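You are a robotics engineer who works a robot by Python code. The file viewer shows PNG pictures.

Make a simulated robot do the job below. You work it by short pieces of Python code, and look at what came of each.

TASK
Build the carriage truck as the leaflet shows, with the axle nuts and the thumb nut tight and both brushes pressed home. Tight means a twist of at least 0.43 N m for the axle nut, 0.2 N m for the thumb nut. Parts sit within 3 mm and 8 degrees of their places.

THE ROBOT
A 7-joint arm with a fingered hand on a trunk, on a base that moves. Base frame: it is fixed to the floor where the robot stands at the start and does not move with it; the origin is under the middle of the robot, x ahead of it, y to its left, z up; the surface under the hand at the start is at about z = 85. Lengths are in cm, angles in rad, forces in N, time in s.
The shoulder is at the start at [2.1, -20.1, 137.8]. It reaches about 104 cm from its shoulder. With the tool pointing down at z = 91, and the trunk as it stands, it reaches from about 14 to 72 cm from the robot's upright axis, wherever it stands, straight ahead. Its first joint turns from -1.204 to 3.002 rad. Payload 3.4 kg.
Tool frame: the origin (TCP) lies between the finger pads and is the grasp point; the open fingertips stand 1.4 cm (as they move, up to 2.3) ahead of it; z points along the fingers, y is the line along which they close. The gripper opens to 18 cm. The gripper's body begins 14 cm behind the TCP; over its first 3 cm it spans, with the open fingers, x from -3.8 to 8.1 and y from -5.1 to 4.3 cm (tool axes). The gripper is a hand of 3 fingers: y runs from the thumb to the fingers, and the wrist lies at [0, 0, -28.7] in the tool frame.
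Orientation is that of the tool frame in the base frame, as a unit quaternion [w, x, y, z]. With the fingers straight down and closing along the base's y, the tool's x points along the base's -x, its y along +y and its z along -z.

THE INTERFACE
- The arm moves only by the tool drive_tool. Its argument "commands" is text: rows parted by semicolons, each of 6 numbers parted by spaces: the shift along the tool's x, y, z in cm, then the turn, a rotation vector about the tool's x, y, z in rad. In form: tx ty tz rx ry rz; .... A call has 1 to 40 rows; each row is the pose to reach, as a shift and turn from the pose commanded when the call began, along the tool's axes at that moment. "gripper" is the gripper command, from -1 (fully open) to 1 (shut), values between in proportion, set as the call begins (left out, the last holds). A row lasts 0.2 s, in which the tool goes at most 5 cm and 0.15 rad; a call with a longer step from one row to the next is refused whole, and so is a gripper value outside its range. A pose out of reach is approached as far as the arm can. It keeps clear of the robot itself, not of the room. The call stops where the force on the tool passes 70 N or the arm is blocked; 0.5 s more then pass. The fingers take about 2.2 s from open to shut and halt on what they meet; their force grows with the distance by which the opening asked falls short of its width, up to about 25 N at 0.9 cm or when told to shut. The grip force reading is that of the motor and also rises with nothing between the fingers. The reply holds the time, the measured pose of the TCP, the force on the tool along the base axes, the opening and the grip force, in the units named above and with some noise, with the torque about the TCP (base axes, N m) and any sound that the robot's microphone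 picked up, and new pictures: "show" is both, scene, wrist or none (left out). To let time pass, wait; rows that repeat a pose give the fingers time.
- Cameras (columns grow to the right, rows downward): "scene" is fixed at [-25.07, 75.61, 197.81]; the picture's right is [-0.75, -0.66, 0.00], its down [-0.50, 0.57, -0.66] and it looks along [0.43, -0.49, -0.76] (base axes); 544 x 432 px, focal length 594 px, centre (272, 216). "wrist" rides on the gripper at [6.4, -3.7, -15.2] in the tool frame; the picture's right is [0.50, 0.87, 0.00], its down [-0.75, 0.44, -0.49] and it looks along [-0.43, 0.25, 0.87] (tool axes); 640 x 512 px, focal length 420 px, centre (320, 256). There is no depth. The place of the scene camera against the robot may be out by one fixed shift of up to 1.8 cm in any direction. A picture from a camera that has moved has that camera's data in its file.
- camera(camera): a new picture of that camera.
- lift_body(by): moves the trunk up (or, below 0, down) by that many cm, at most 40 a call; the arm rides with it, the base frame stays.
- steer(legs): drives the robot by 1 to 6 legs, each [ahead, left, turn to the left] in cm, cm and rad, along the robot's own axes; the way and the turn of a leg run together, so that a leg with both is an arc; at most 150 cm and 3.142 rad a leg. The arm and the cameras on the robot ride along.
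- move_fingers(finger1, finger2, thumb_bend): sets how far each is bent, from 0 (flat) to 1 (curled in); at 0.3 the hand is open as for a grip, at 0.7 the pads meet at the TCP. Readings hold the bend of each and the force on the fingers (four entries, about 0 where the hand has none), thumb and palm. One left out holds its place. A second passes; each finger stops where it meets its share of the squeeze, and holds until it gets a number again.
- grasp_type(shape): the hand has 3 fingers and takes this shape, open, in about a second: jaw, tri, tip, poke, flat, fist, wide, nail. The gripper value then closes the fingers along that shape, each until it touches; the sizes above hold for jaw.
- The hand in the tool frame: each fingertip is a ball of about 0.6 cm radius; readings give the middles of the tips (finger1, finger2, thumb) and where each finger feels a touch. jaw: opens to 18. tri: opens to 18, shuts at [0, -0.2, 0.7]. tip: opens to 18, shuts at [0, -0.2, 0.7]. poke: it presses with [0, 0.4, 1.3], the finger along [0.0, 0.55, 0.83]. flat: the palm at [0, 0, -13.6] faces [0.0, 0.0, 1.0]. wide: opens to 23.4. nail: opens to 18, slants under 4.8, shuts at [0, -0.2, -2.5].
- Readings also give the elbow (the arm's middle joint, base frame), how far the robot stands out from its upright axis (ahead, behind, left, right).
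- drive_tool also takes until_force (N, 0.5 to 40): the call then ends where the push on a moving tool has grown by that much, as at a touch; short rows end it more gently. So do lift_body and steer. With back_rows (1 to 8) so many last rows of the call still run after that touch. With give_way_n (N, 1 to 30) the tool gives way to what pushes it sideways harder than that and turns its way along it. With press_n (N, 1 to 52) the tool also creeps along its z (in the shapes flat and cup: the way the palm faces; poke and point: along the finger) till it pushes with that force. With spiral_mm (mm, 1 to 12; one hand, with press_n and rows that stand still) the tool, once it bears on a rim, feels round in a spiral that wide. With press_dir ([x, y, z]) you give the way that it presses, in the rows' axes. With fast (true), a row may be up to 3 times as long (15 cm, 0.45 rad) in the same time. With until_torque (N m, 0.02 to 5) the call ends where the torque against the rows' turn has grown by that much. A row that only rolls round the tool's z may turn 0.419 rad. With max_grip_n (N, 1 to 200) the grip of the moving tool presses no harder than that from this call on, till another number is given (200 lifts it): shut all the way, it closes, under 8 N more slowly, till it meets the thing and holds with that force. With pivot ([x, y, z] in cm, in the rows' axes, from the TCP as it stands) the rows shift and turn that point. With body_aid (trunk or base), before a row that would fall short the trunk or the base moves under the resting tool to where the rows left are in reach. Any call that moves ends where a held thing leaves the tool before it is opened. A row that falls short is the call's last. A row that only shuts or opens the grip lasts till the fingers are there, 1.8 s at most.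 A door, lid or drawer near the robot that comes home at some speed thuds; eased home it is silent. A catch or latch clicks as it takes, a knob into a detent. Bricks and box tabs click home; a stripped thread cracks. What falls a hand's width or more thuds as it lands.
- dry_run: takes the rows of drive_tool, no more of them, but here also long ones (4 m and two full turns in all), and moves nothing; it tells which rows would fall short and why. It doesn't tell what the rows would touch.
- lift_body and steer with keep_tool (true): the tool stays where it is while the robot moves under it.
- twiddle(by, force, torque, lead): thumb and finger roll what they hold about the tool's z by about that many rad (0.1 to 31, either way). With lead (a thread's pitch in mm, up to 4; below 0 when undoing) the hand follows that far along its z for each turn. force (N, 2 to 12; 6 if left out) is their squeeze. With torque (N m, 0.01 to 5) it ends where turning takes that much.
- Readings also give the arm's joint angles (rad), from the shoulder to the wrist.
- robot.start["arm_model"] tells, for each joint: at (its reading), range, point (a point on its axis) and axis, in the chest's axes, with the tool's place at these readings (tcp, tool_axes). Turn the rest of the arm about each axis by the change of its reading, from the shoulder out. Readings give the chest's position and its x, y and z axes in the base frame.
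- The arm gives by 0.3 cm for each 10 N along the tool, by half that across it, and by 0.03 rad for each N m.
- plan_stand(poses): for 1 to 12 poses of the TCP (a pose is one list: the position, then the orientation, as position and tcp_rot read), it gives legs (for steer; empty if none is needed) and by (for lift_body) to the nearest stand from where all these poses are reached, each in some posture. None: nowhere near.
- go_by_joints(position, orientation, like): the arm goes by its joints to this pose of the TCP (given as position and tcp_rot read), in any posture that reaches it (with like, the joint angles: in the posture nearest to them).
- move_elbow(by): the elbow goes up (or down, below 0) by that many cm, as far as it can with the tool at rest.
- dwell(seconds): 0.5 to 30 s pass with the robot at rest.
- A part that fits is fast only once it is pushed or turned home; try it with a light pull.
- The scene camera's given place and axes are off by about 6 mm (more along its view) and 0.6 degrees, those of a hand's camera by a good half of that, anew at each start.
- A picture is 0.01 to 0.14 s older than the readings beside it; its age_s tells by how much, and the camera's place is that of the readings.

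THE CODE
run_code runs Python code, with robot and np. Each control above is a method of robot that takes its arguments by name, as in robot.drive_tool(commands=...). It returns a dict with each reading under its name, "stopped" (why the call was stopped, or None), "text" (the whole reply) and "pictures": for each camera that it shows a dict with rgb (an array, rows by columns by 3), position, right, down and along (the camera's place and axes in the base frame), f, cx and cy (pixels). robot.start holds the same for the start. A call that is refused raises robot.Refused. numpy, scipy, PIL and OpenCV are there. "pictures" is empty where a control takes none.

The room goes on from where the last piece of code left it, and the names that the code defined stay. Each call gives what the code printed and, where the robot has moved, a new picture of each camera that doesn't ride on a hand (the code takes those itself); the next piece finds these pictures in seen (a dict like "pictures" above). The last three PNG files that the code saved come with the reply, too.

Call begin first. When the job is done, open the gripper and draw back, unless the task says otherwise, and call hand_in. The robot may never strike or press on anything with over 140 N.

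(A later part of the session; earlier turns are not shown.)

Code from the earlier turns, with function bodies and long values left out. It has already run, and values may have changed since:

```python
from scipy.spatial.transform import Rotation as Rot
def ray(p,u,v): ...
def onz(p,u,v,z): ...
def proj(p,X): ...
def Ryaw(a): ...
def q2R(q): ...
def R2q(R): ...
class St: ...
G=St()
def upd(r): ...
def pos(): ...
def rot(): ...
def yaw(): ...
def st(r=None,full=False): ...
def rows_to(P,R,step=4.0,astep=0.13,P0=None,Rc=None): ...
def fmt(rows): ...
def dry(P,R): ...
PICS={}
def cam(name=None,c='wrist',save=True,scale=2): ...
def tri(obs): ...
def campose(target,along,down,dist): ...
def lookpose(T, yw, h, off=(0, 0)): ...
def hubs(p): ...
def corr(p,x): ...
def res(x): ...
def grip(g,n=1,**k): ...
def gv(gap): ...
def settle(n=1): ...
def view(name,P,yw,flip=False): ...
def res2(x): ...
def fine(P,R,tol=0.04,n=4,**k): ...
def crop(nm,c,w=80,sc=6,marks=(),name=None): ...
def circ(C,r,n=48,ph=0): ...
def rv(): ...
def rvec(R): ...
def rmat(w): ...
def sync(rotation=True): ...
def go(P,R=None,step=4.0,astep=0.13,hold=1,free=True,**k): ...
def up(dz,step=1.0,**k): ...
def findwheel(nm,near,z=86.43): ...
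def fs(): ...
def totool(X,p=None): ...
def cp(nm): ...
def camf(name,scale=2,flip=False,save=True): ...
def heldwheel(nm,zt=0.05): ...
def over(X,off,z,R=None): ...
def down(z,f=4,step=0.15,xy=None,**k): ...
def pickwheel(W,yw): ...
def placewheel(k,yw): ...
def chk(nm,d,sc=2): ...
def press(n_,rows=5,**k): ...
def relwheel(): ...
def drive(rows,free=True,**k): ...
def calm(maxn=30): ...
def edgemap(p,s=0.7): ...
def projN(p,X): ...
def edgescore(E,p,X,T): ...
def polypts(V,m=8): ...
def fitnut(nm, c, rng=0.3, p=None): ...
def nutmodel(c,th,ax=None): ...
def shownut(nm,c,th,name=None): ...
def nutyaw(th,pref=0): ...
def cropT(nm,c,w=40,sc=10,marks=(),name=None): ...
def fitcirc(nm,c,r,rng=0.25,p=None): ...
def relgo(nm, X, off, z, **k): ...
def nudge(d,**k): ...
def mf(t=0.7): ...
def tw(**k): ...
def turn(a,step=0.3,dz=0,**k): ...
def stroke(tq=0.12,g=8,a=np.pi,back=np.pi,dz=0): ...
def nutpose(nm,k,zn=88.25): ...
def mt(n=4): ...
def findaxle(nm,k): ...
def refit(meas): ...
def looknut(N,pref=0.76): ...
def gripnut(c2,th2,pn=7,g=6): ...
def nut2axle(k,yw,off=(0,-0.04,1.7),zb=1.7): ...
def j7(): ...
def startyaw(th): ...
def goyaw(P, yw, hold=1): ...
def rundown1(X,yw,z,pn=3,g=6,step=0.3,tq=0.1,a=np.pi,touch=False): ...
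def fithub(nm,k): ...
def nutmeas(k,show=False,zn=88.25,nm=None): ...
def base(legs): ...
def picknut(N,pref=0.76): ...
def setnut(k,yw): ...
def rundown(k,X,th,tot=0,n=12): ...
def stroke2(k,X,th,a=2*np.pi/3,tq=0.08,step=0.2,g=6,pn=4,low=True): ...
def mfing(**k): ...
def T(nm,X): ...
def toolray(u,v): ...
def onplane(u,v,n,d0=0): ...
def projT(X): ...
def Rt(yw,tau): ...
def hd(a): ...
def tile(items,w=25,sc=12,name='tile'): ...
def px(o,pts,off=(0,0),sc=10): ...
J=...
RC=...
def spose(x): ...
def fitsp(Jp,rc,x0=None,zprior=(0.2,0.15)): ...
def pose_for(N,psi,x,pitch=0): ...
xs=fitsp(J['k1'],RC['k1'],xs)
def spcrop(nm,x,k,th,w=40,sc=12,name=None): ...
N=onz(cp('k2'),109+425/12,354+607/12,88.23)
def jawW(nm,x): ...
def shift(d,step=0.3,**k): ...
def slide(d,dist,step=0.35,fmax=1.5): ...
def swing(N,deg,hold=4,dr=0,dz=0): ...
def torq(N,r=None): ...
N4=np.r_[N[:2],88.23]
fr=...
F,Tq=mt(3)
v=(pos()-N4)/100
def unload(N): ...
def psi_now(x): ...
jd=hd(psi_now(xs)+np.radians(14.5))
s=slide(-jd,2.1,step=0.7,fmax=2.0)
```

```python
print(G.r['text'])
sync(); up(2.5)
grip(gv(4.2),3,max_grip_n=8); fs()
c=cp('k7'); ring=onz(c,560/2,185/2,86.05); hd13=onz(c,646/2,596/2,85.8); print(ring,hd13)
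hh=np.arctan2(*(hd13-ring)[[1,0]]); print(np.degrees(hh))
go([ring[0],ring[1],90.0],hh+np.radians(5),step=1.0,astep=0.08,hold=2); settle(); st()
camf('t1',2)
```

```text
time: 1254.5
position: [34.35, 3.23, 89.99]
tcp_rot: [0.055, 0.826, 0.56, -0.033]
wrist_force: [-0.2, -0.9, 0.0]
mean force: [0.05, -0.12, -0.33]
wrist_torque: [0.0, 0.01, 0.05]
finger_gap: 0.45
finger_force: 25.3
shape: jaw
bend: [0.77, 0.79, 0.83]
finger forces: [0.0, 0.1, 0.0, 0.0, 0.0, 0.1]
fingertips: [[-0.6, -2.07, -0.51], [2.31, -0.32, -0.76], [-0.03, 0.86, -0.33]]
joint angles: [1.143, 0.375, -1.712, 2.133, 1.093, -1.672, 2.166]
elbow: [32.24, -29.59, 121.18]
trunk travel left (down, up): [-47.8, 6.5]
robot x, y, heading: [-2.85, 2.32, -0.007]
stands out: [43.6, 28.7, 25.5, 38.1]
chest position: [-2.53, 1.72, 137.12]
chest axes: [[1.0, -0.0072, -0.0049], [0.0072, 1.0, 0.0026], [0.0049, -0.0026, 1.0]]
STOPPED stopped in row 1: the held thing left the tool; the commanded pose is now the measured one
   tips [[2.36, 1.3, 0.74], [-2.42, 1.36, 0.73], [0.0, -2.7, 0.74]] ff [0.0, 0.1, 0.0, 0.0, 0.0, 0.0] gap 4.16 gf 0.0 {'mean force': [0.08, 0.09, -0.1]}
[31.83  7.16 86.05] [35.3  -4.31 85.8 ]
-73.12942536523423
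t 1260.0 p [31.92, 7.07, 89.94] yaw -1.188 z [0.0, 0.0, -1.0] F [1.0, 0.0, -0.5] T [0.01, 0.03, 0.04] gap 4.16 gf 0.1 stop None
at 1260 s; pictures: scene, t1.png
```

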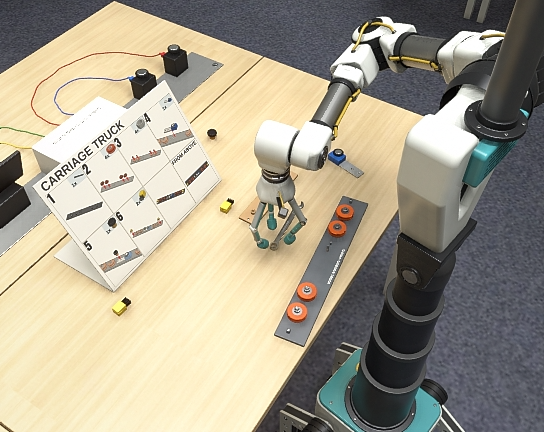

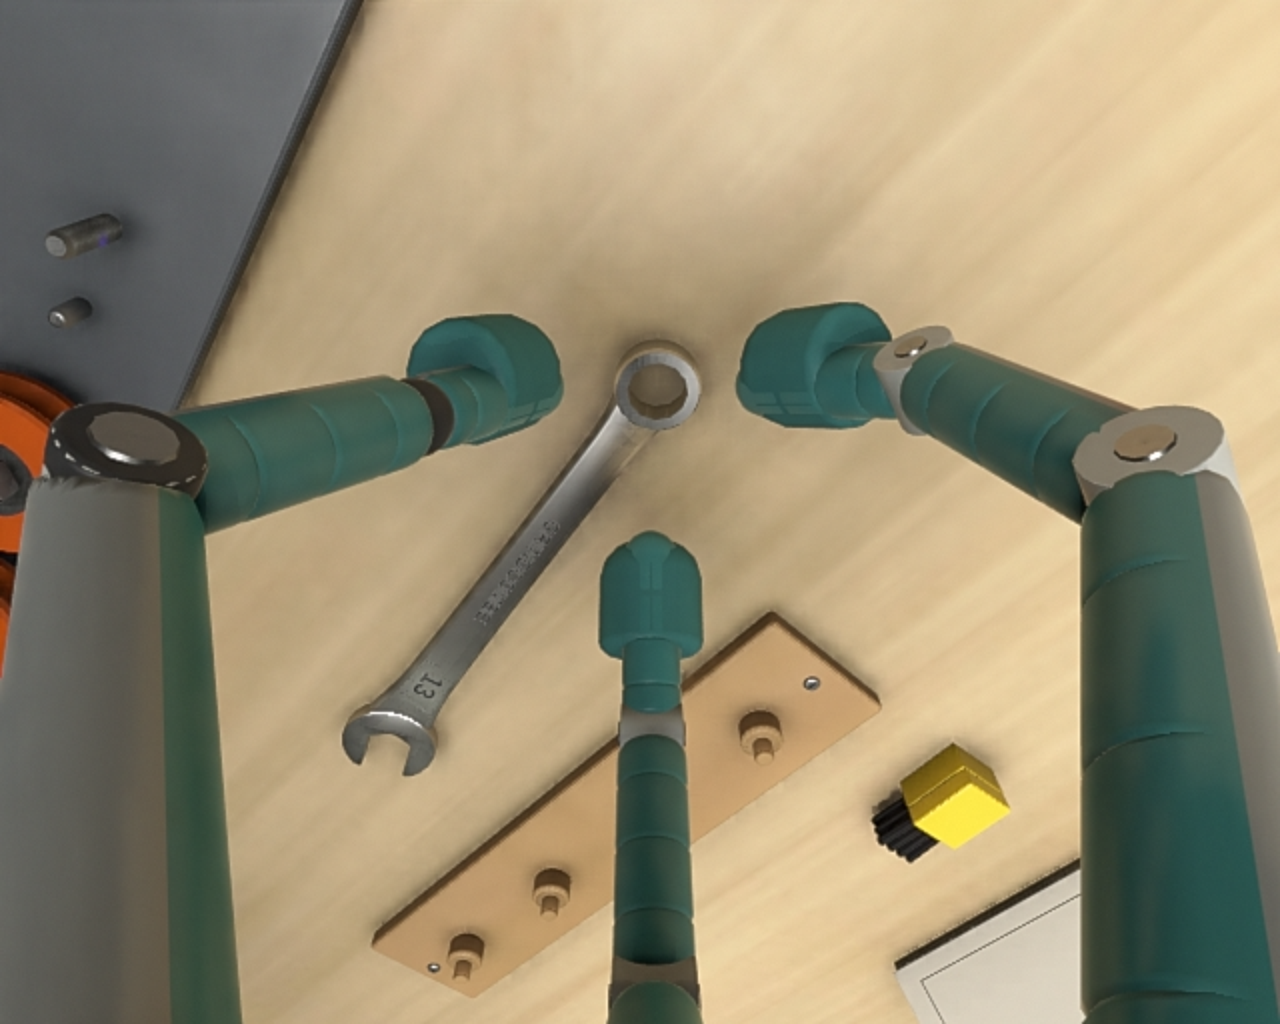

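```python
tile([('t1',(195,368)),('t1',(328,195))],w=30,sc=10)
crop('t1',(260,285),w=50,sc=10)
```

```text
t1 165 338 10
t1 298 165 10
crop t1 origin 210 235 scale 10
at 1260 s; pictures: tile.png, t1_c.png
```

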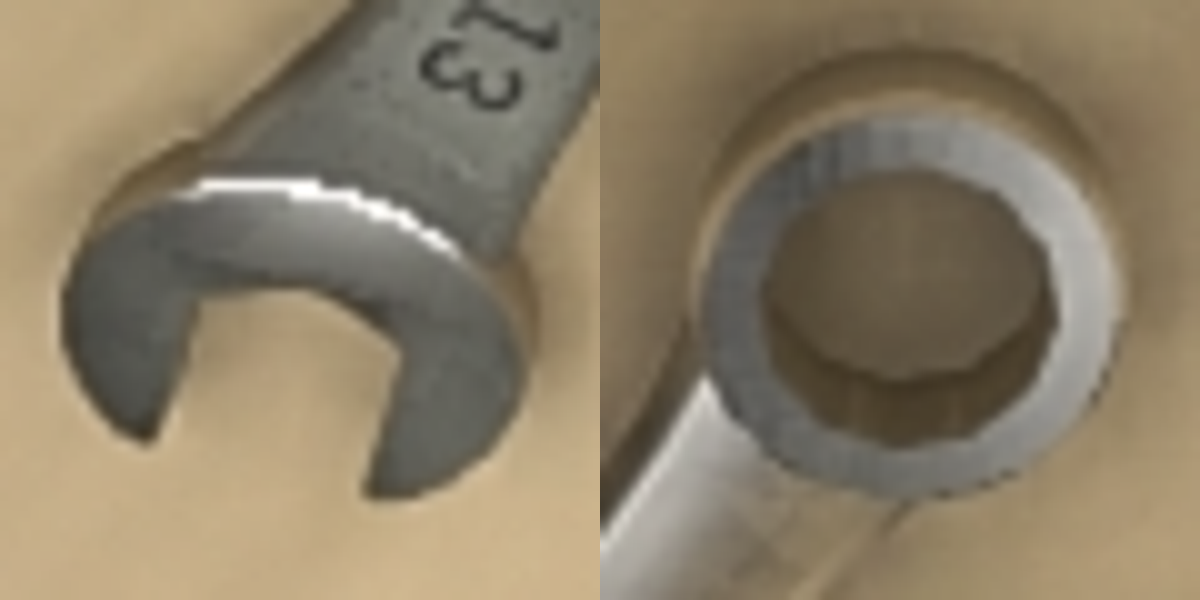

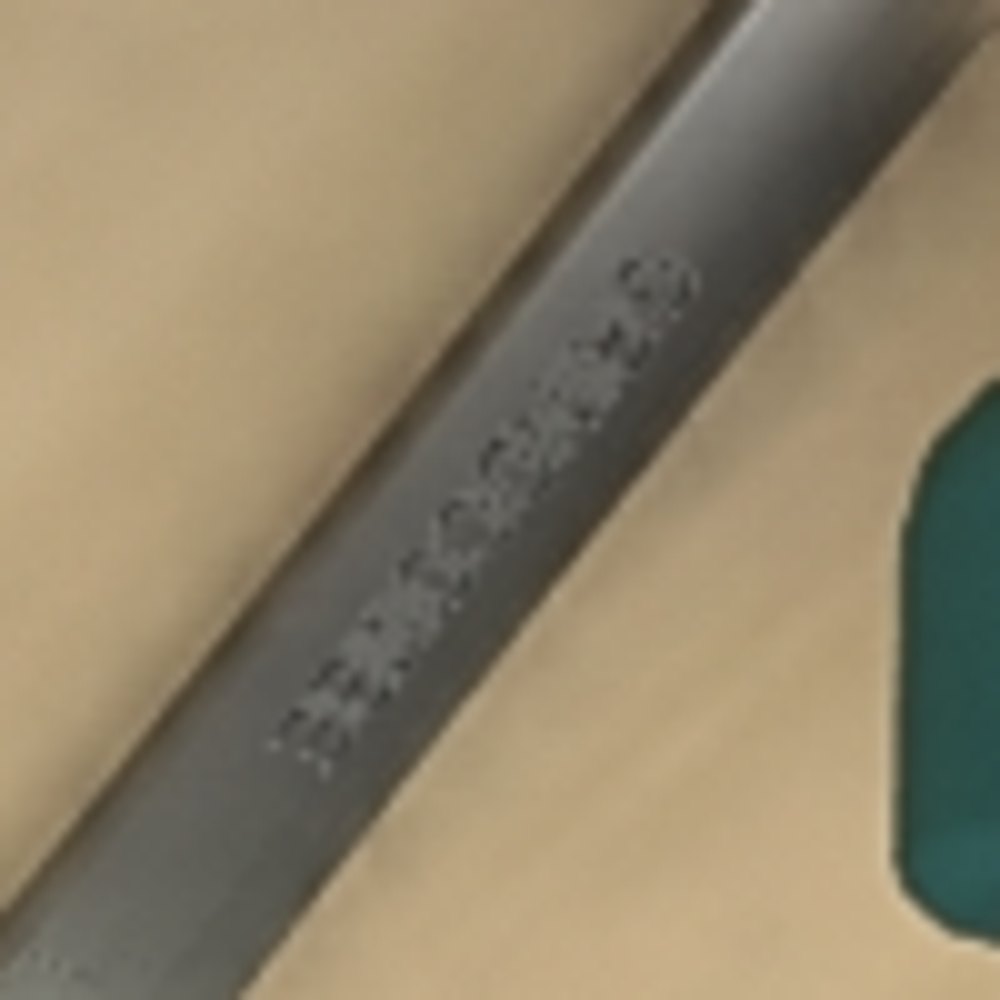

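```python
c=cp('t1'); J['t1']=px((165,338),[(150,443),(200,293),(305,290),(402,352),(365,496)]); RC['t1']=px((298,165),[(309,308)])[0]
ring=onz(c,*RC['t1'],85.92); Pj=np.array([onz(c,u,v,85.85) for u,v in J['t1']]); jdv=(Pj[0]-Pj[1]+Pj[4]-Pj[3]); jdv/=np.linalg.norm(jdv); nc=(Pj[1]+Pj[3])/2+jdv*0.4
hh=np.arctan2(*(nc-ring)[[1,0]]); print(ring,nc,np.linalg.norm(nc-ring),np.degrees(hh))
ex=hd(hh); ey=hd(hh+np.pi/2)
for n,(u,v) in dict(G=(672,262),Gc=(657,283),Rend=(295,760)).items():
    X=onz(c,210+u/10,235+v/10,85.78); print(n,np.round([(X-nc)@ex,(X-nc)@ey],2))
grip(gv(3.2),2)
go([ring[0],ring[1],87.4],hh+np.radians(29),step=0.5,astep=0.08,hold=2); settle(); st(); fs()
camf('t2',2)
crop('t2',ring,w=40,sc=12,marks=[circ(ring,1.02),circ(np.r_[PICS['t2']['eP'][:2],85.92],0.05)])
```

```text
[32.05  7.22 85.92] [36.3  -6.83 85.85] 14.673474829898598 -73.1816576382344
G [-10.02  -0.07]
Gc [-9.86 -0.07]
Rend [-5.97 -0.09]
t 1263.2 p [31.91, 7.16, 87.39] yaw -0.773 z [-0.003, -0.001, -1.0] F [-0.8, -0.1, 0.7] T [-0.01, -0.01, 0.0] gap 3.07 gf 0.1 stop None
   tips [[1.87, 1.12, 0.67], [-1.91, 1.08, 0.69], [0.04, -2.22, 0.8]] ff [0.0, 0.1, 0.0, 0.0, 0.0, 0.0] gap 3.07 gf 0.1 {'mean force': [-0.05, -0.32, -0.22]}
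crop t2 origin 286 178 scale 12
at 1263 s; pictures: scene, t2.png, t2_c.png
```

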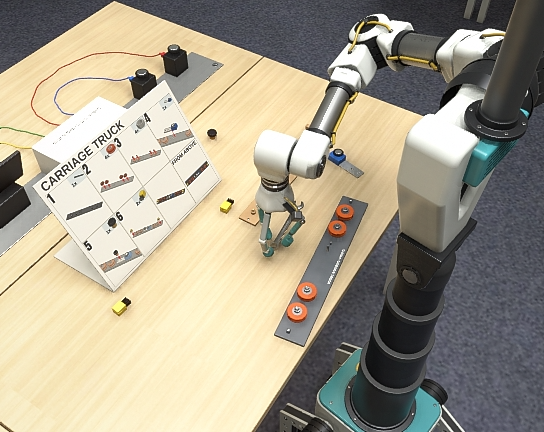

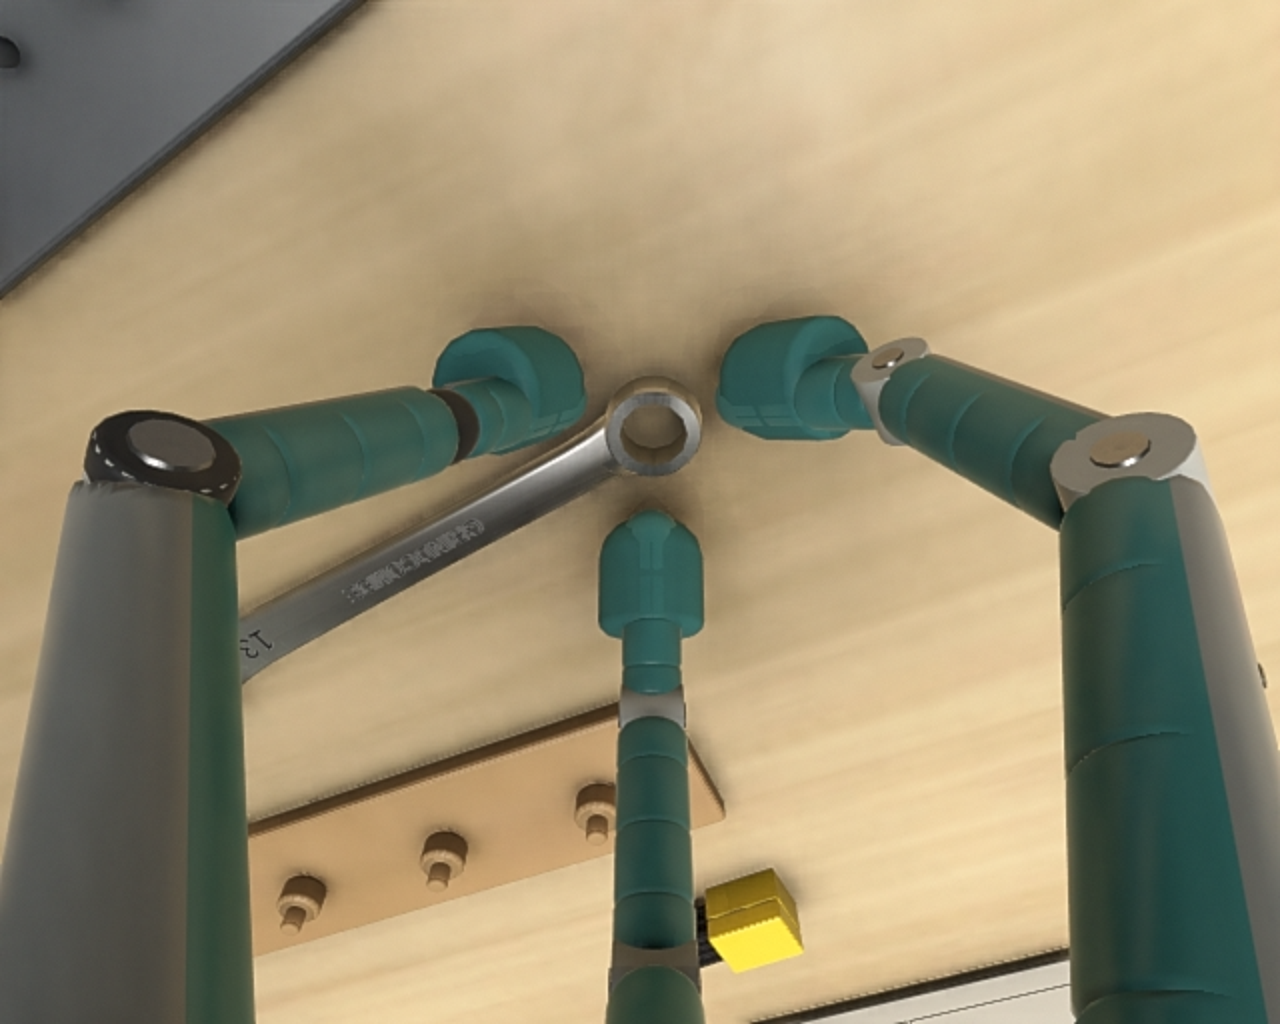

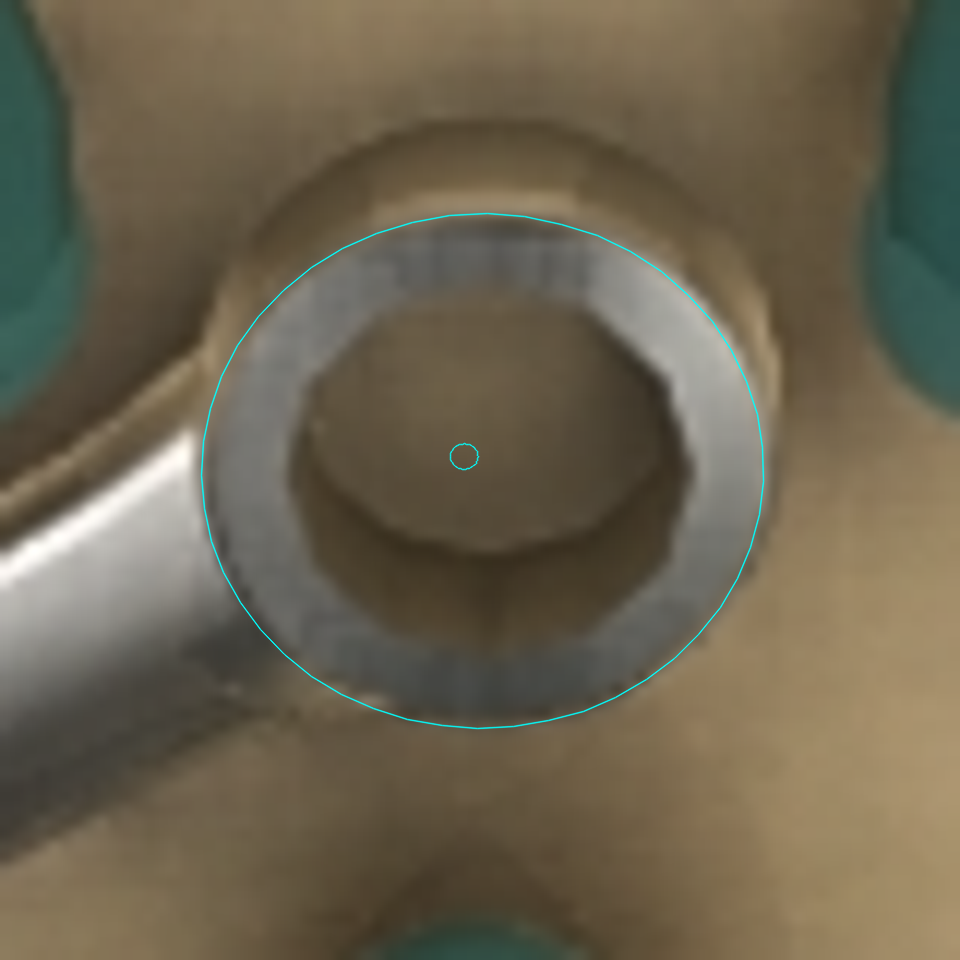

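```python
X=onz(cp('t2'),286+490/12,178+474/12,85.92); print(X)
relgo('t2',X,[0,0,0],86.55,step=0.3,hold=2); st()
grip(gv(2.6),2); fs()
press(9,rows=6); fs()
grip(gv(0.8),6,max_grip_n=6,press_n=9); st(); fs()
grip(gv(0.8),5,max_grip_n=14,press_n=9); st(); fs()
camf('t3',2)
```

```text
[32.05  7.25 85.92]
t 1264.5 p [32.1, 7.23, 86.67] yaw -0.773 z [-0.003, -0.001, -1.0] F [0.2, -0.5, 0.4] T [0.0, 0.01, -0.01] gap 3.07 gf 0.1 stop None
   tips [[1.63, 1.01, 0.82], [-1.73, 1.01, 0.71], [-0.04, -1.98, 0.7]] ff [0.1, 0.0, 0.0, 0.0, 0.0, 0.0] gap 2.71 gf 0.1 {'mean force': [-0.15, 0.09, 0.04]}
t 1267.5 p [32.03, 7.21, 86.27] yaw -0.773 z [-0.003, -0.003, -1.0] F [-1.9, -1.4, 9.8] T [-0.09, 0.08, 0.02] gap 2.65 gf 2.7 stop None
    chest axes: [[1.0, -0.0072, -0.004], [0.0072, 1.0, 0.0028], [0.004, -0.0028, 1.0]]
   tips [[1.23, 0.78, 0.49], [-1.23, 0.65, 0.56], [0.0, -1.71, 0.63]] ff [4.3, 3.6, 0.0, 0.0, 9.5, 0.0] gap 2.65 gf 2.7 {'mean force': [-0.68, -0.59, 6.6], 'touch': [[0.88, 0.47, 0.84], [-1.01, 0.49, 0.92], [-0.03, -1.71, 1.02]]}
t 1268.8 p [32.03, 7.21, 86.27] yaw -0.773 z [-0.003, -0.003, -1.0] F [-1.3, -0.5, 9.5] T [-0.06, 0.11, -0.02] gap 2.61 gf 6.4 stop None
   tips [[1.18, 0.7, 0.56], [-1.21, 0.72, 0.58], [0.0, -1.71, 0.63]] ff [5.1, 3.0, 0.0, 0.0, 11.4, 0.1] gap 2.61 gf 6.4 {'mean force': [-0.86, -0.25, 9.77], 'touch': [[0.98, 0.41, 0.73], [-0.9, 0.38, 0.64], [0.02, -1.75, 1.01]]}
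t 1270.2 p [32.14, 7.17, 86.51] yaw -0.773 z [-0.003, -0.001, -1.0] F [-1.6, 0.2, 6.1] T [-0.04, 0.03, 0.0] gap 0.91 gf 13.2 stop stopped in row 5: the held thing left the tool; the commanded pose is now the measured one
   tips [[0.68, 0.45, 0.58], [-0.72, 0.44, 0.69], [0.0, -1.03, 0.78]] ff [0.8, 0.3, 0.1, 0.0, 4.2, 0.0] gap 0.91 gf 13.2 {'mean force': [-1.35, -1.17, 6.8], 'touch': [[0.6, 0.47, 1.37], None, [-0.03, -1.07, 1.42]]}
at 1270 s; pictures: scene, t3.png
```

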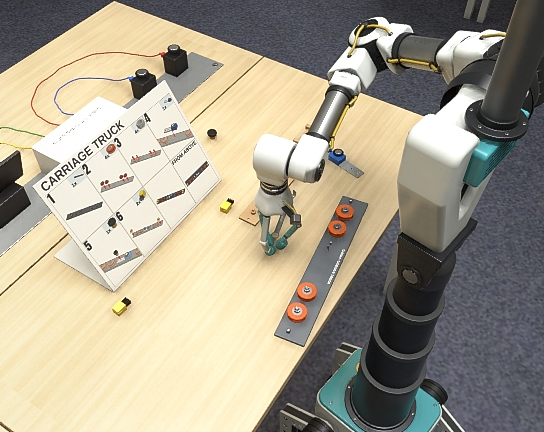

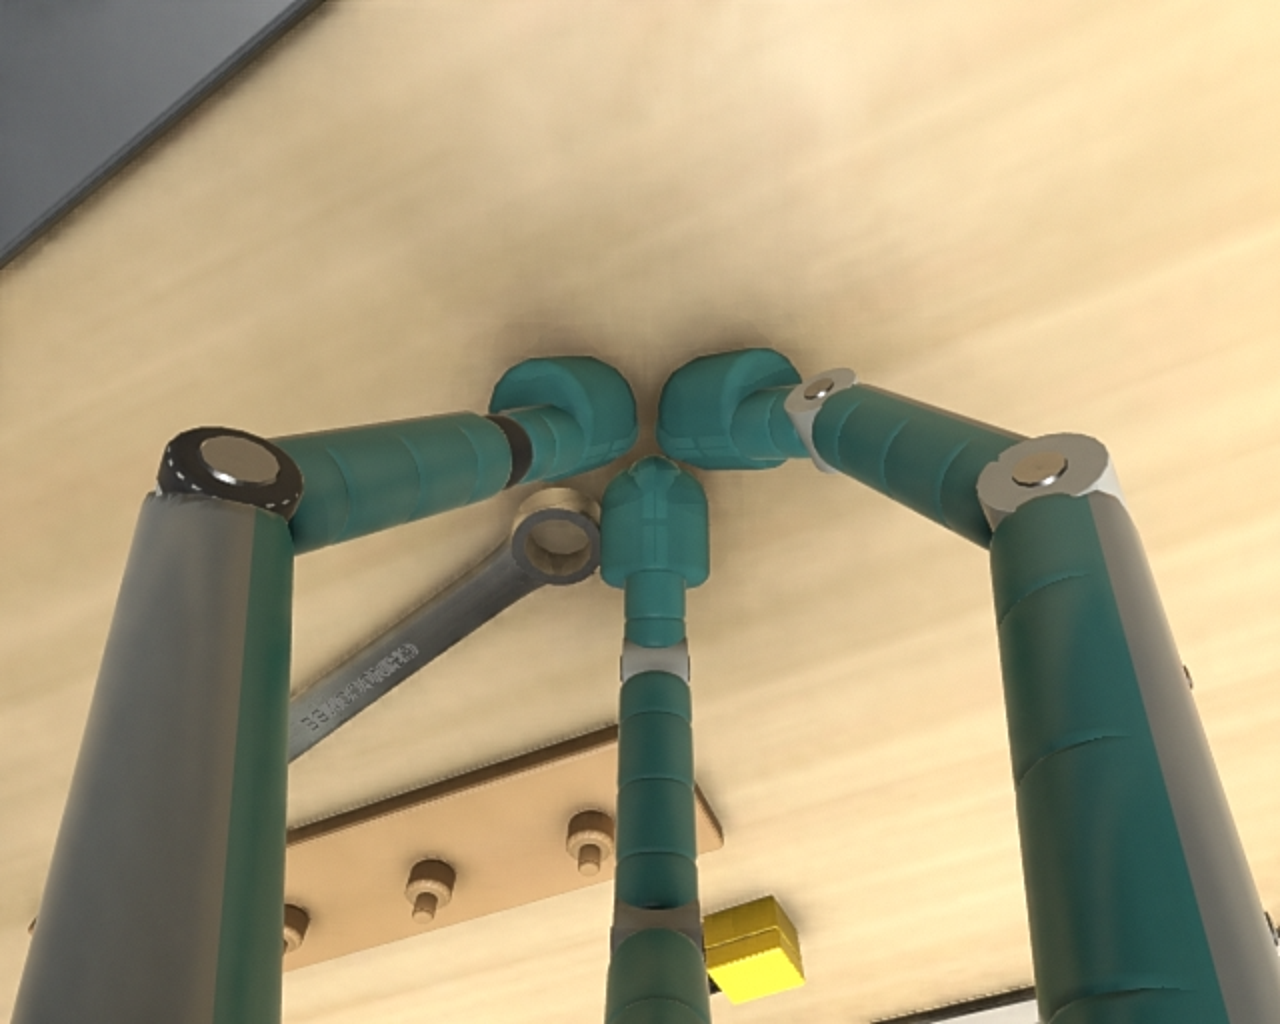

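```python
sync(); up(1.5,step=0.5); up(5)
c=cp('t3'); ring=onz(c,556/2,546/2,85.92); tx=onz(c,312/2,724/2,85.8); hh=np.arctan2(*(tx-ring)[[1,0]]); print(ring,tx,np.degrees(hh))
upd(robot.grasp_type(shape='nail')); sync(); fs()
com=ring+hd(hh)*8.25
go([com[0],com[1],91.5],hh,step=1.5,astep=0.1,hold=2)
grip(gv(3.0),3,max_grip_n=5); fs(); settle(); st()
camf('t4',2)
```

```text
STOPPED stopped in row 2: the held thing left the tool; the commanded pose is now the measured one
[33.94  4.62 85.92] [37.58 -3.03 85.8 ] -64.5539225110725
   tips [[8.27, 4.77, 0.8], [-8.3, 4.79, 0.69], [0.03, -9.52, 0.83]] ff [0.0, 0.0, 0.1, 0.0, 0.1, 0.0] gap 17.91 gf 0.1 {}
   tips [[1.93, 1.1, -2.55], [-1.82, 1.14, -2.45], [-0.01, -2.17, -2.54]] ff [0.0, 0.1, 0.1, 0.1, 0.0, 0.0] gap 3.0 gf 0.1 {'mean force': [-0.03, -0.05, -0.01]}
t 1279.4 p [37.55, -2.94, 91.62] yaw -1.124 z [0.001, -0.003, -1.0] F [0.5, -0.5, 0.3] T [0.0, 0.03, 0.01] gap 3.0 gf 0.0 stop None
at 1279 s; pictures: scene, t4.png
```

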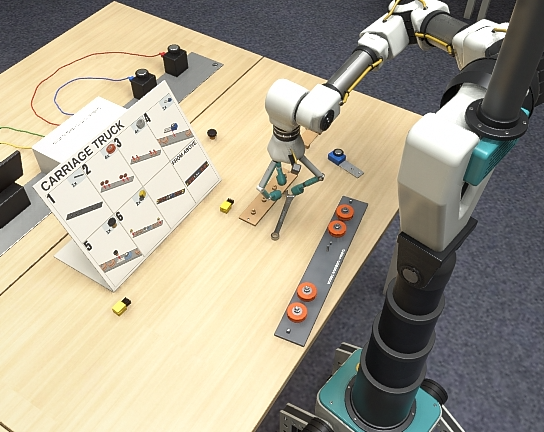

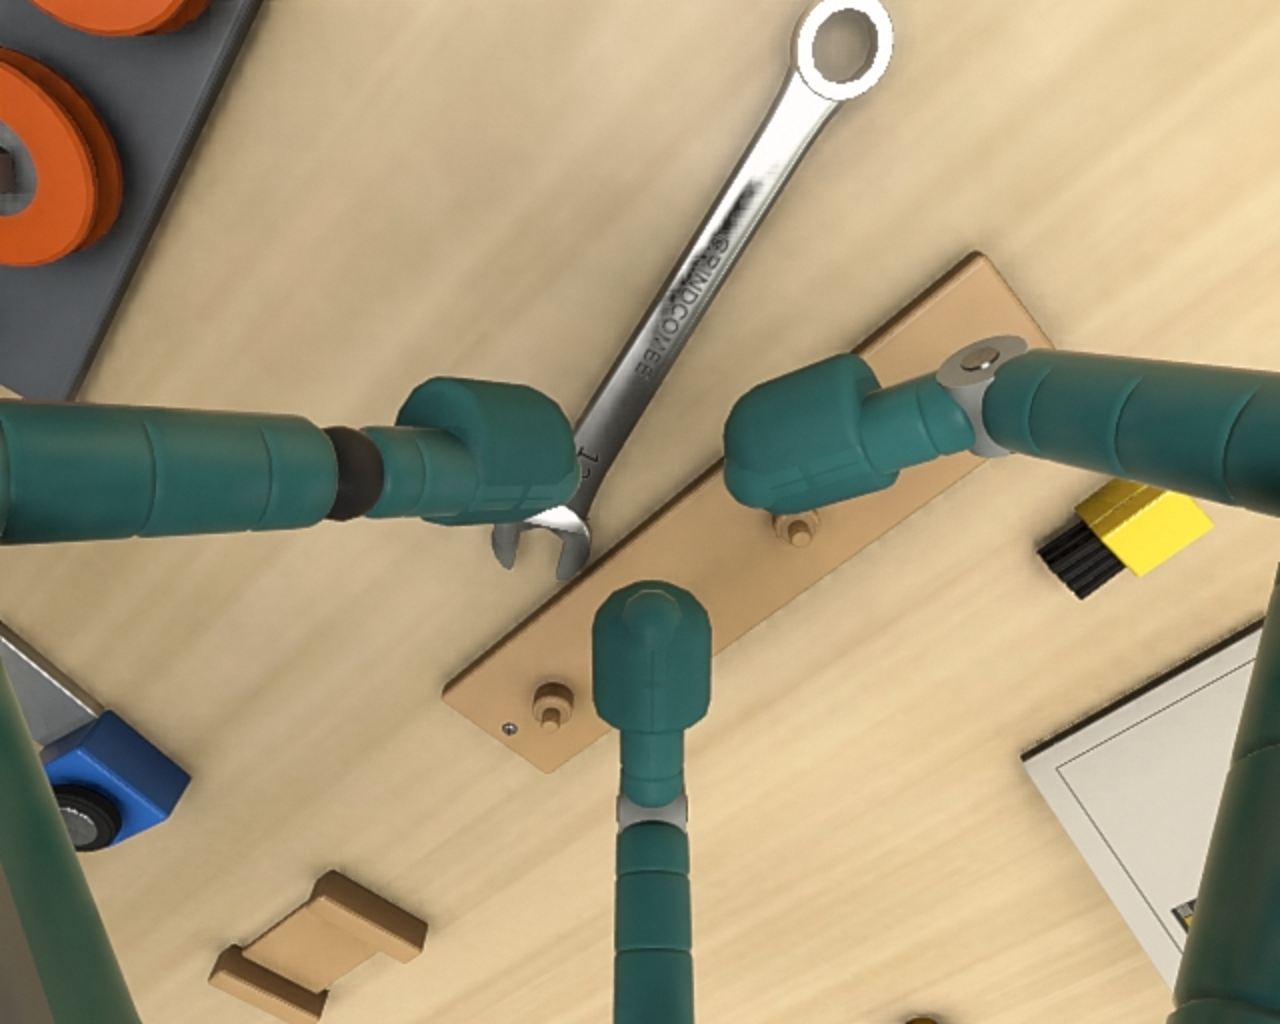

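```python
c=cp('t4')
ring=onz(c,845/2,46/2,85.92); tl=onz(c,509/2,568/2,85.8); tr=onz(c,559/2,578/2,85.8); print(ring,tl,tr)
nc=(tl+tr)/2-hd(hh+np.radians(14.5))*1.0; hh=np.arctan2(*(nc-ring)[[1,0]]); print(np.degrees(hh),np.linalg.norm(nc-ring))
for n,(u,v,z) in dict(c1=(980,258,85.7),c2=(443,695,85.7),peg=(799,537,87.6),peg2=(551,724,87.6)).items(): X=onz(c,u/2,v/2,z); print(n,np.round(X,1),T('t4',X))
print(T('t4',ring),T('t4',nc))
```

```text
[33.86  4.73 85.92] [40.37 -9.95 85.8 ] [41.51 -8.93 85.8 ]
-64.36371501125568 14.86248716511578
c1 [39.9  5.4 85.7] [6.41 5.73 5.83]
c2 [ 43.1 -15.   85.7] [-13.35  -0.12   5.88]
peg [43.2 -1.9 87.6] [-1.63  5.6   3.95]
peg2 [ 44.8 -11.6  87.6] [-10.99   2.89   3.97]
[8.42 0.06 5.61] [-6.44  0.07  5.76]
at 1279 s; pictures: none, as the robot has not moved
```

```python
com=ring+hd(hh)*8.3
go(over(com,[0,-0.5,0],85.0,hh),hh,step=0.8,hold=2); settle(); st()
camf('t5',2,save=False); c=cp('t5')
relgo('t5',com,[0,-0.5,0],83.7,step=0.3,until_force=3,hold=1); st(); fs()
press(3,rows=6); fs()
camf('t6',2)
```

```text
t 1282.2 p [37.64, -2.55, 85.05] yaw -1.124 z [0.001, -0.003, -1.0] F [0.2, 0.0, -1.3] T [0.02, 0.01, -0.01] gap 3.0 gf 0.0 stop None
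t 1283.6 p [38.07, -2.58, 83.66] yaw -1.124 z [0.001, -0.003, -1.0] F [-0.6, 0.0, -0.3] T [-0.03, -0.02, 0.0] gap 3.0 gf 0.0 stop None
   tips [[1.93, 1.1, -2.55], [-1.82, 1.14, -2.45], [-0.01, -2.17, -2.54]] ff [0.0, 0.1, 0.0, 0.0, 0.1, 0.0] gap 3.0 gf 0.0 {}
t 1285.3 p [37.94, -2.58, 83.25] yaw -1.127 z [0.005, -0.003, -1.0] F [-0.6, -0.4, 3.2] T [-0.04, -0.12, -0.05] gap 3.01 gf 0.0 stop None
    chest axes: [[1.0, -0.0072, -0.0046], [0.0072, 1.0, 0.0033], [0.0046, -0.0034, 1.0]]
   tips [[1.93, 1.1, -2.55], [-1.77, 1.0, -2.52], [-0.01, -2.17, -2.54]] ff [0.0, 3.5, 0.0, 0.0, 0.1, 0.1] gap 3.01 gf 0.0 {'mean force': [-0.09, -0.11, 1.22], 'touch': [None, [-3.44, 2.1, -2.52], None]}
at 1285 s; pictures: scene, t6.png
```

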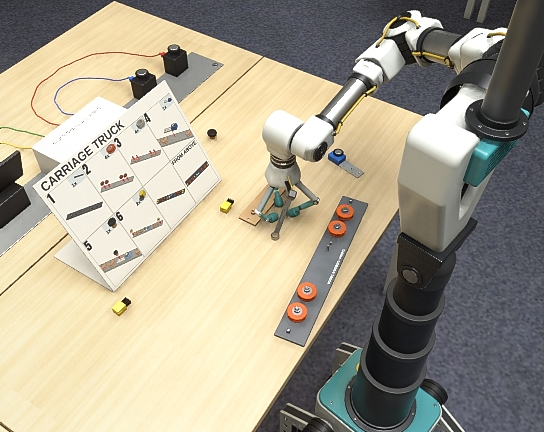

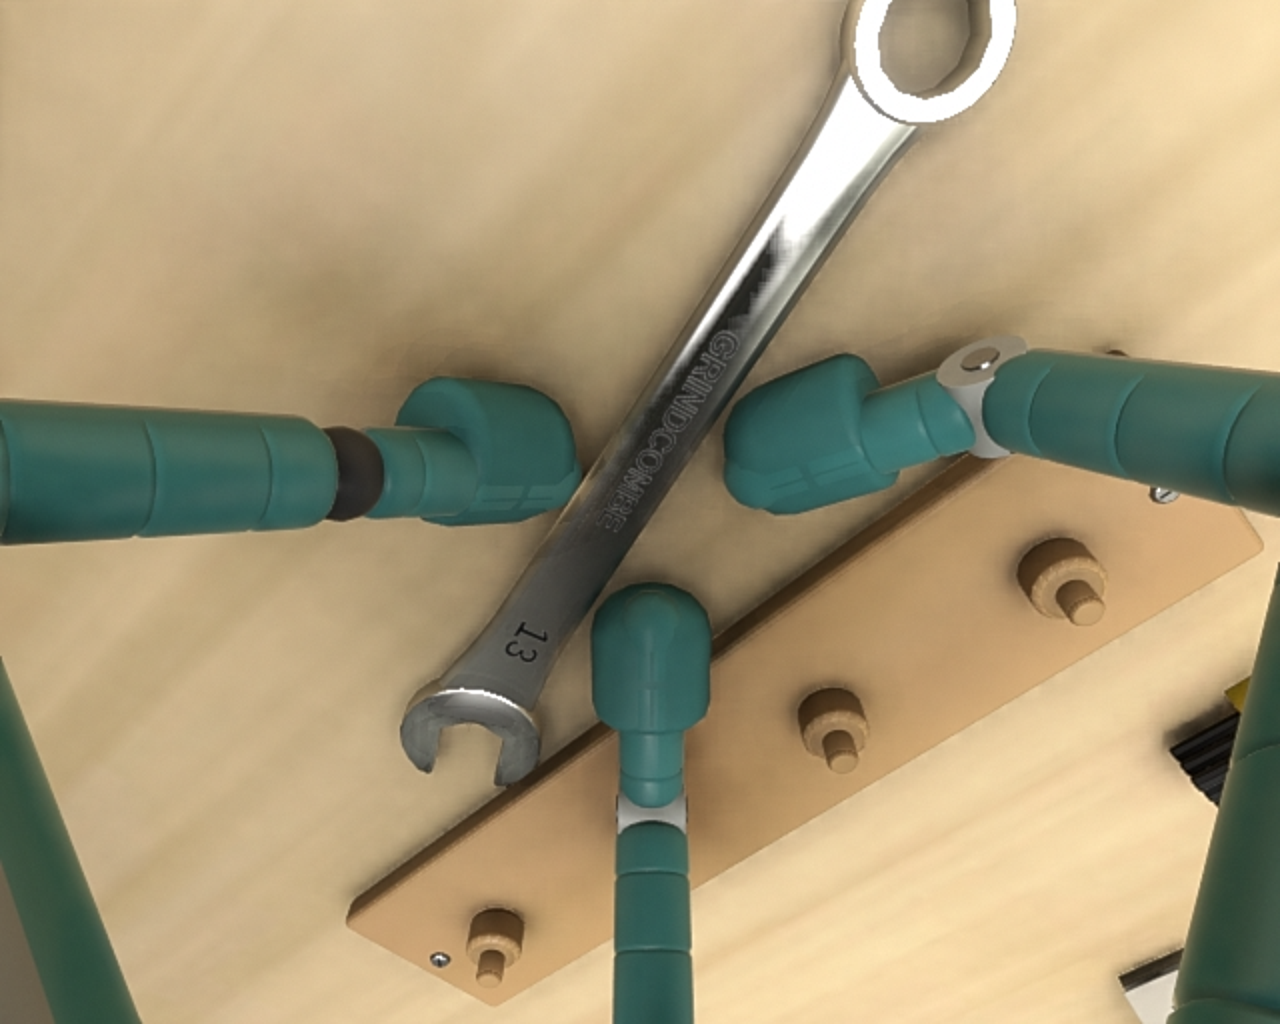

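```python
ty=G.cR[:,1].copy(); ty[2]=0
shift(-ty*1.7+[0,0,0.02],step=0.25,hold=2); st(); fs()
shift(ty*0.3,step=0.25,hold=2)
press(3,rows=6); fs()
camf('t7',2)
```

```text
t 1287.2 p [36.55, -3.31, 83.15] yaw -1.122 z [-0.001, -0.002, -1.0] F [0.4, 0.3, 0.0] T [0.01, 0.03, 0.01] gap 3.07 gf 0.2 stop None
   tips [[1.93, 1.1, -2.55], [-1.9, 1.09, -2.5], [-0.01, -2.29, -2.52]] ff [0.2, 0.2, 0.0, 0.1, 0.3, 0.0] gap 3.07 gf 0.2 {'mean force': [0.08, -0.05, 0.82], 'touch': [None, None, [0.1, -2.21, -1.81]]}
t 1289.6 p [36.66, -3.12, 83.28] yaw -1.122 z [-0.001, -0.002, -1.0] F [-1.4, 0.1, 3.5] T [-0.02, -0.02, 0.01] gap 3.01 gf 0.0 stop None
    chest axes: [[1.0, -0.0072, -0.0045], [0.0072, 1.0, 0.0035], [0.0045, -0.0035, 1.0]]
   tips [[1.93, 1.1, -2.55], [-1.9, 1.09, -2.5], [0.0, -2.05, -2.47]] ff [0.1, 0.1, 0.1, 0.1, 2.9, 0.0] gap 3.01 gf 0.0 {'mean force': [-0.73, -0.37, 2.8], 'touch': [None, None, [0.08, -2.06, -1.75]]}
at 1290 s; pictures: scene, t7.png
```

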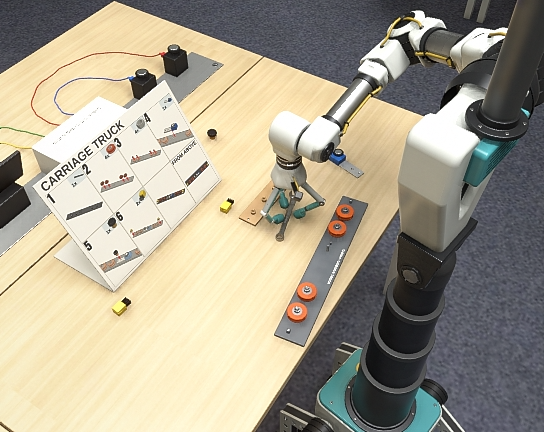

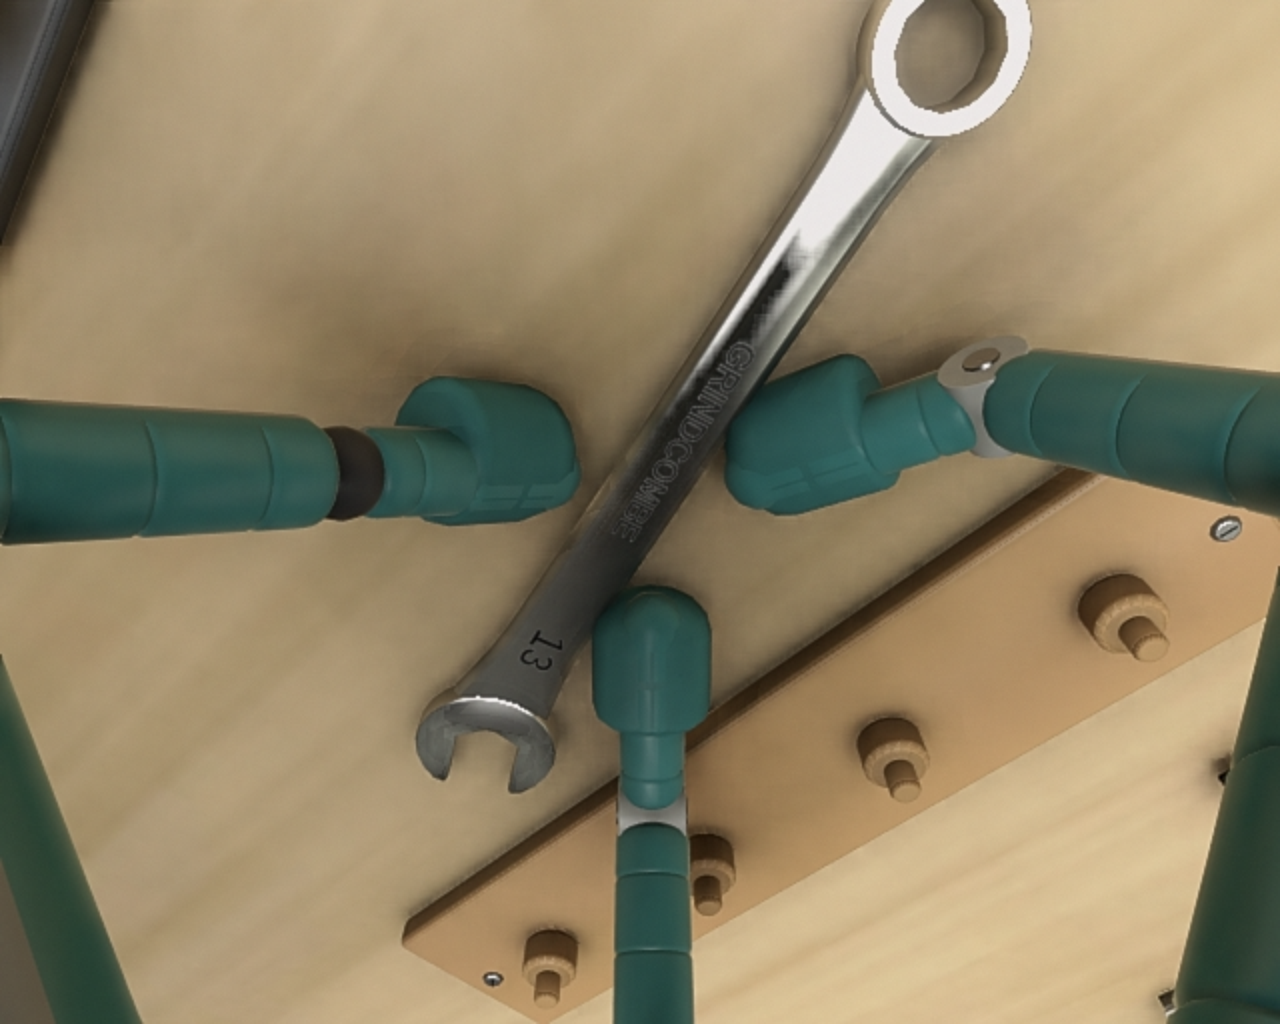

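```python
drive([[0,0,0,0.035,0,0]]*2,pivot=[0,-2.1,-1.8]); 
press(3,rows=4); fs()
grip(1.0,6,max_grip_n=5,press_n=3); st(); fs()
camf('t8',2)
```

```text
t 1291.4 p [36.62, -3.07, 83.24] yaw -1.124 z [-0.033, -0.015, -0.999] F [-1.1, -1.2, 1.9] T [-0.01, 0.08, 0.03] gap 3.0 gf 0.0 stop None
    chest axes: [[1.0, -0.0072, -0.0047], [0.0072, 1.0, 0.0035], [0.0046, -0.0036, 1.0]]
   tips [[1.93, 1.1, -2.55], [-1.9, 1.09, -2.5], [-0.04, -2.19, -2.45]] ff [0.0, 0.1, 0.1, 0.0, 2.7, 0.0] gap 3.0 gf 0.0 {'mean force': [-0.28, -0.84, 3.27], 'touch': [None, None, [0.01, -2.11, -1.72]]}
t 1293.2 p [36.7, -3.07, 83.26] yaw -1.124 z [-0.032, -0.013, -0.999] F [0.2, 0.0, 4.4] T [-0.05, 0.08, 0.02] gap 1.15 gf 5.4 stop None
   tips [[0.56, 0.47, -2.5], [-0.59, 0.42, -2.47], [0.04, -1.65, -2.54]] ff [6.3, 5.6, 0.1, 0.0, 6.3, 0.0] gap 1.15 gf 5.4 {'mean force': [0.98, 0.6, 2.84], 'touch': [[0.23, 0.18, -2.17], [-0.16, 0.35, -2.24], [0.05, -1.42, -2.23]]}
at 1293 s; pictures: scene, t8.png
```

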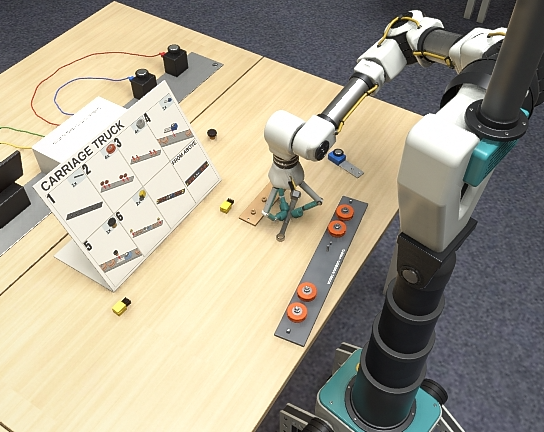

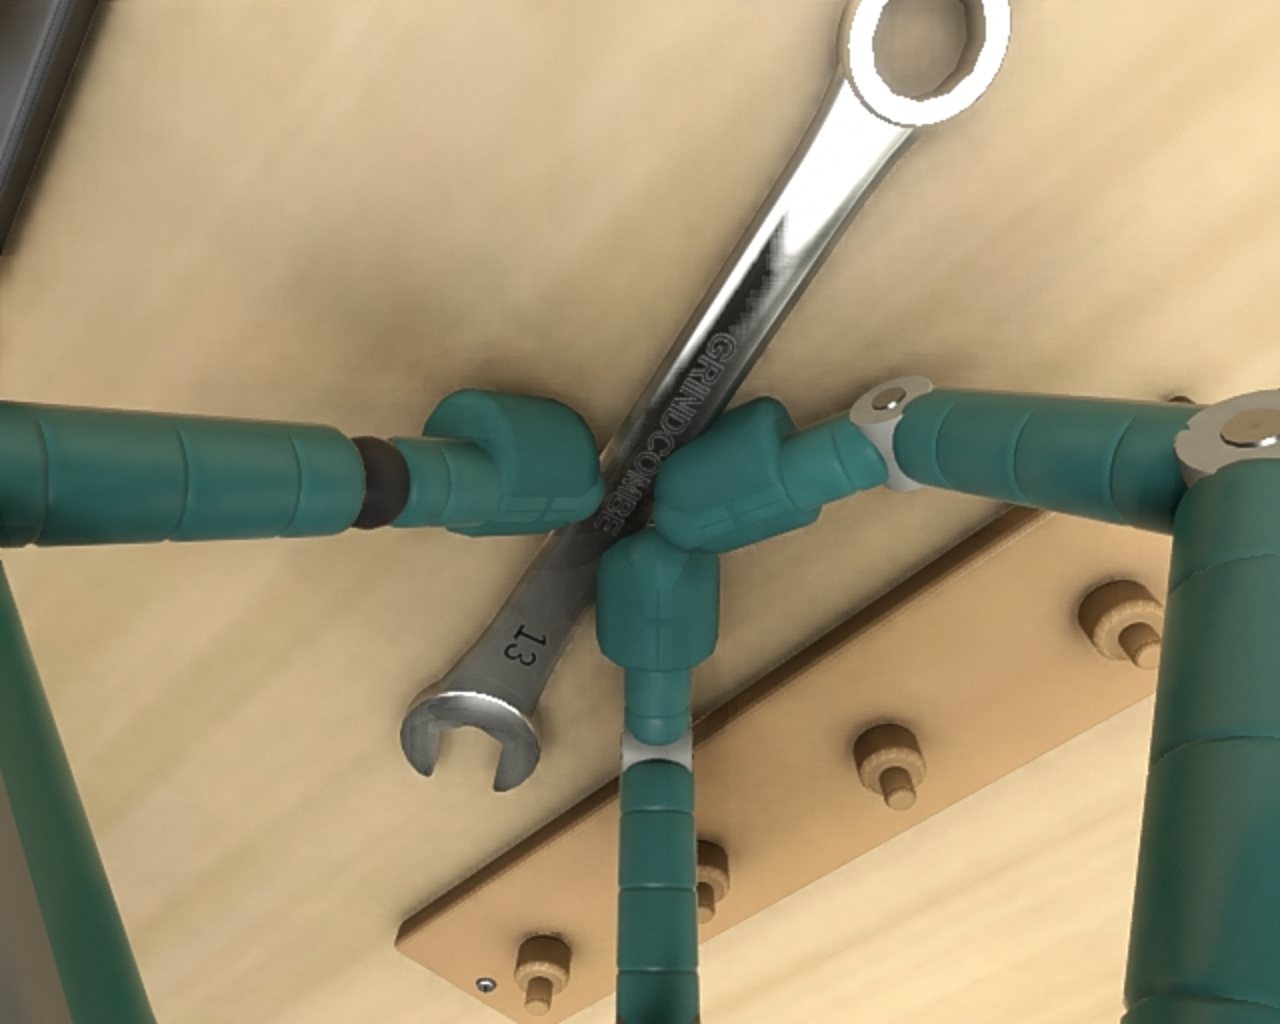

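```python
up(0.9,step=0.45,hold=2); st(); print(mt(2)); fs()
camf('t9',2)
```

```text
t 1294.4 p [36.7, -3.13, 84.03] yaw -1.124 z [-0.032, -0.013, -0.999] F [0.3, -0.4, -0.2] T [-0.01, -0.04, -0.01] gap 1.05 gf 4.9 stop None
(array([-0.07,  0.04, -0.46]), array([0.03, 0.  , 0.  ]))
   tips [[0.61, 0.33, -2.5], [-0.59, 0.42, -2.47], [-0.05, -1.43, -2.62]] ff [5.1, 0.0, 0.0, 0.1, 3.8, 0.1] gap 1.05 gf 5.6 {'mean force': [0.05, -0.22, -0.57], 'touch': [[0.21, 0.11, -2.19], None, [0.01, -1.36, -1.91]]}
at 1295 s; pictures: scene, t9.png
```

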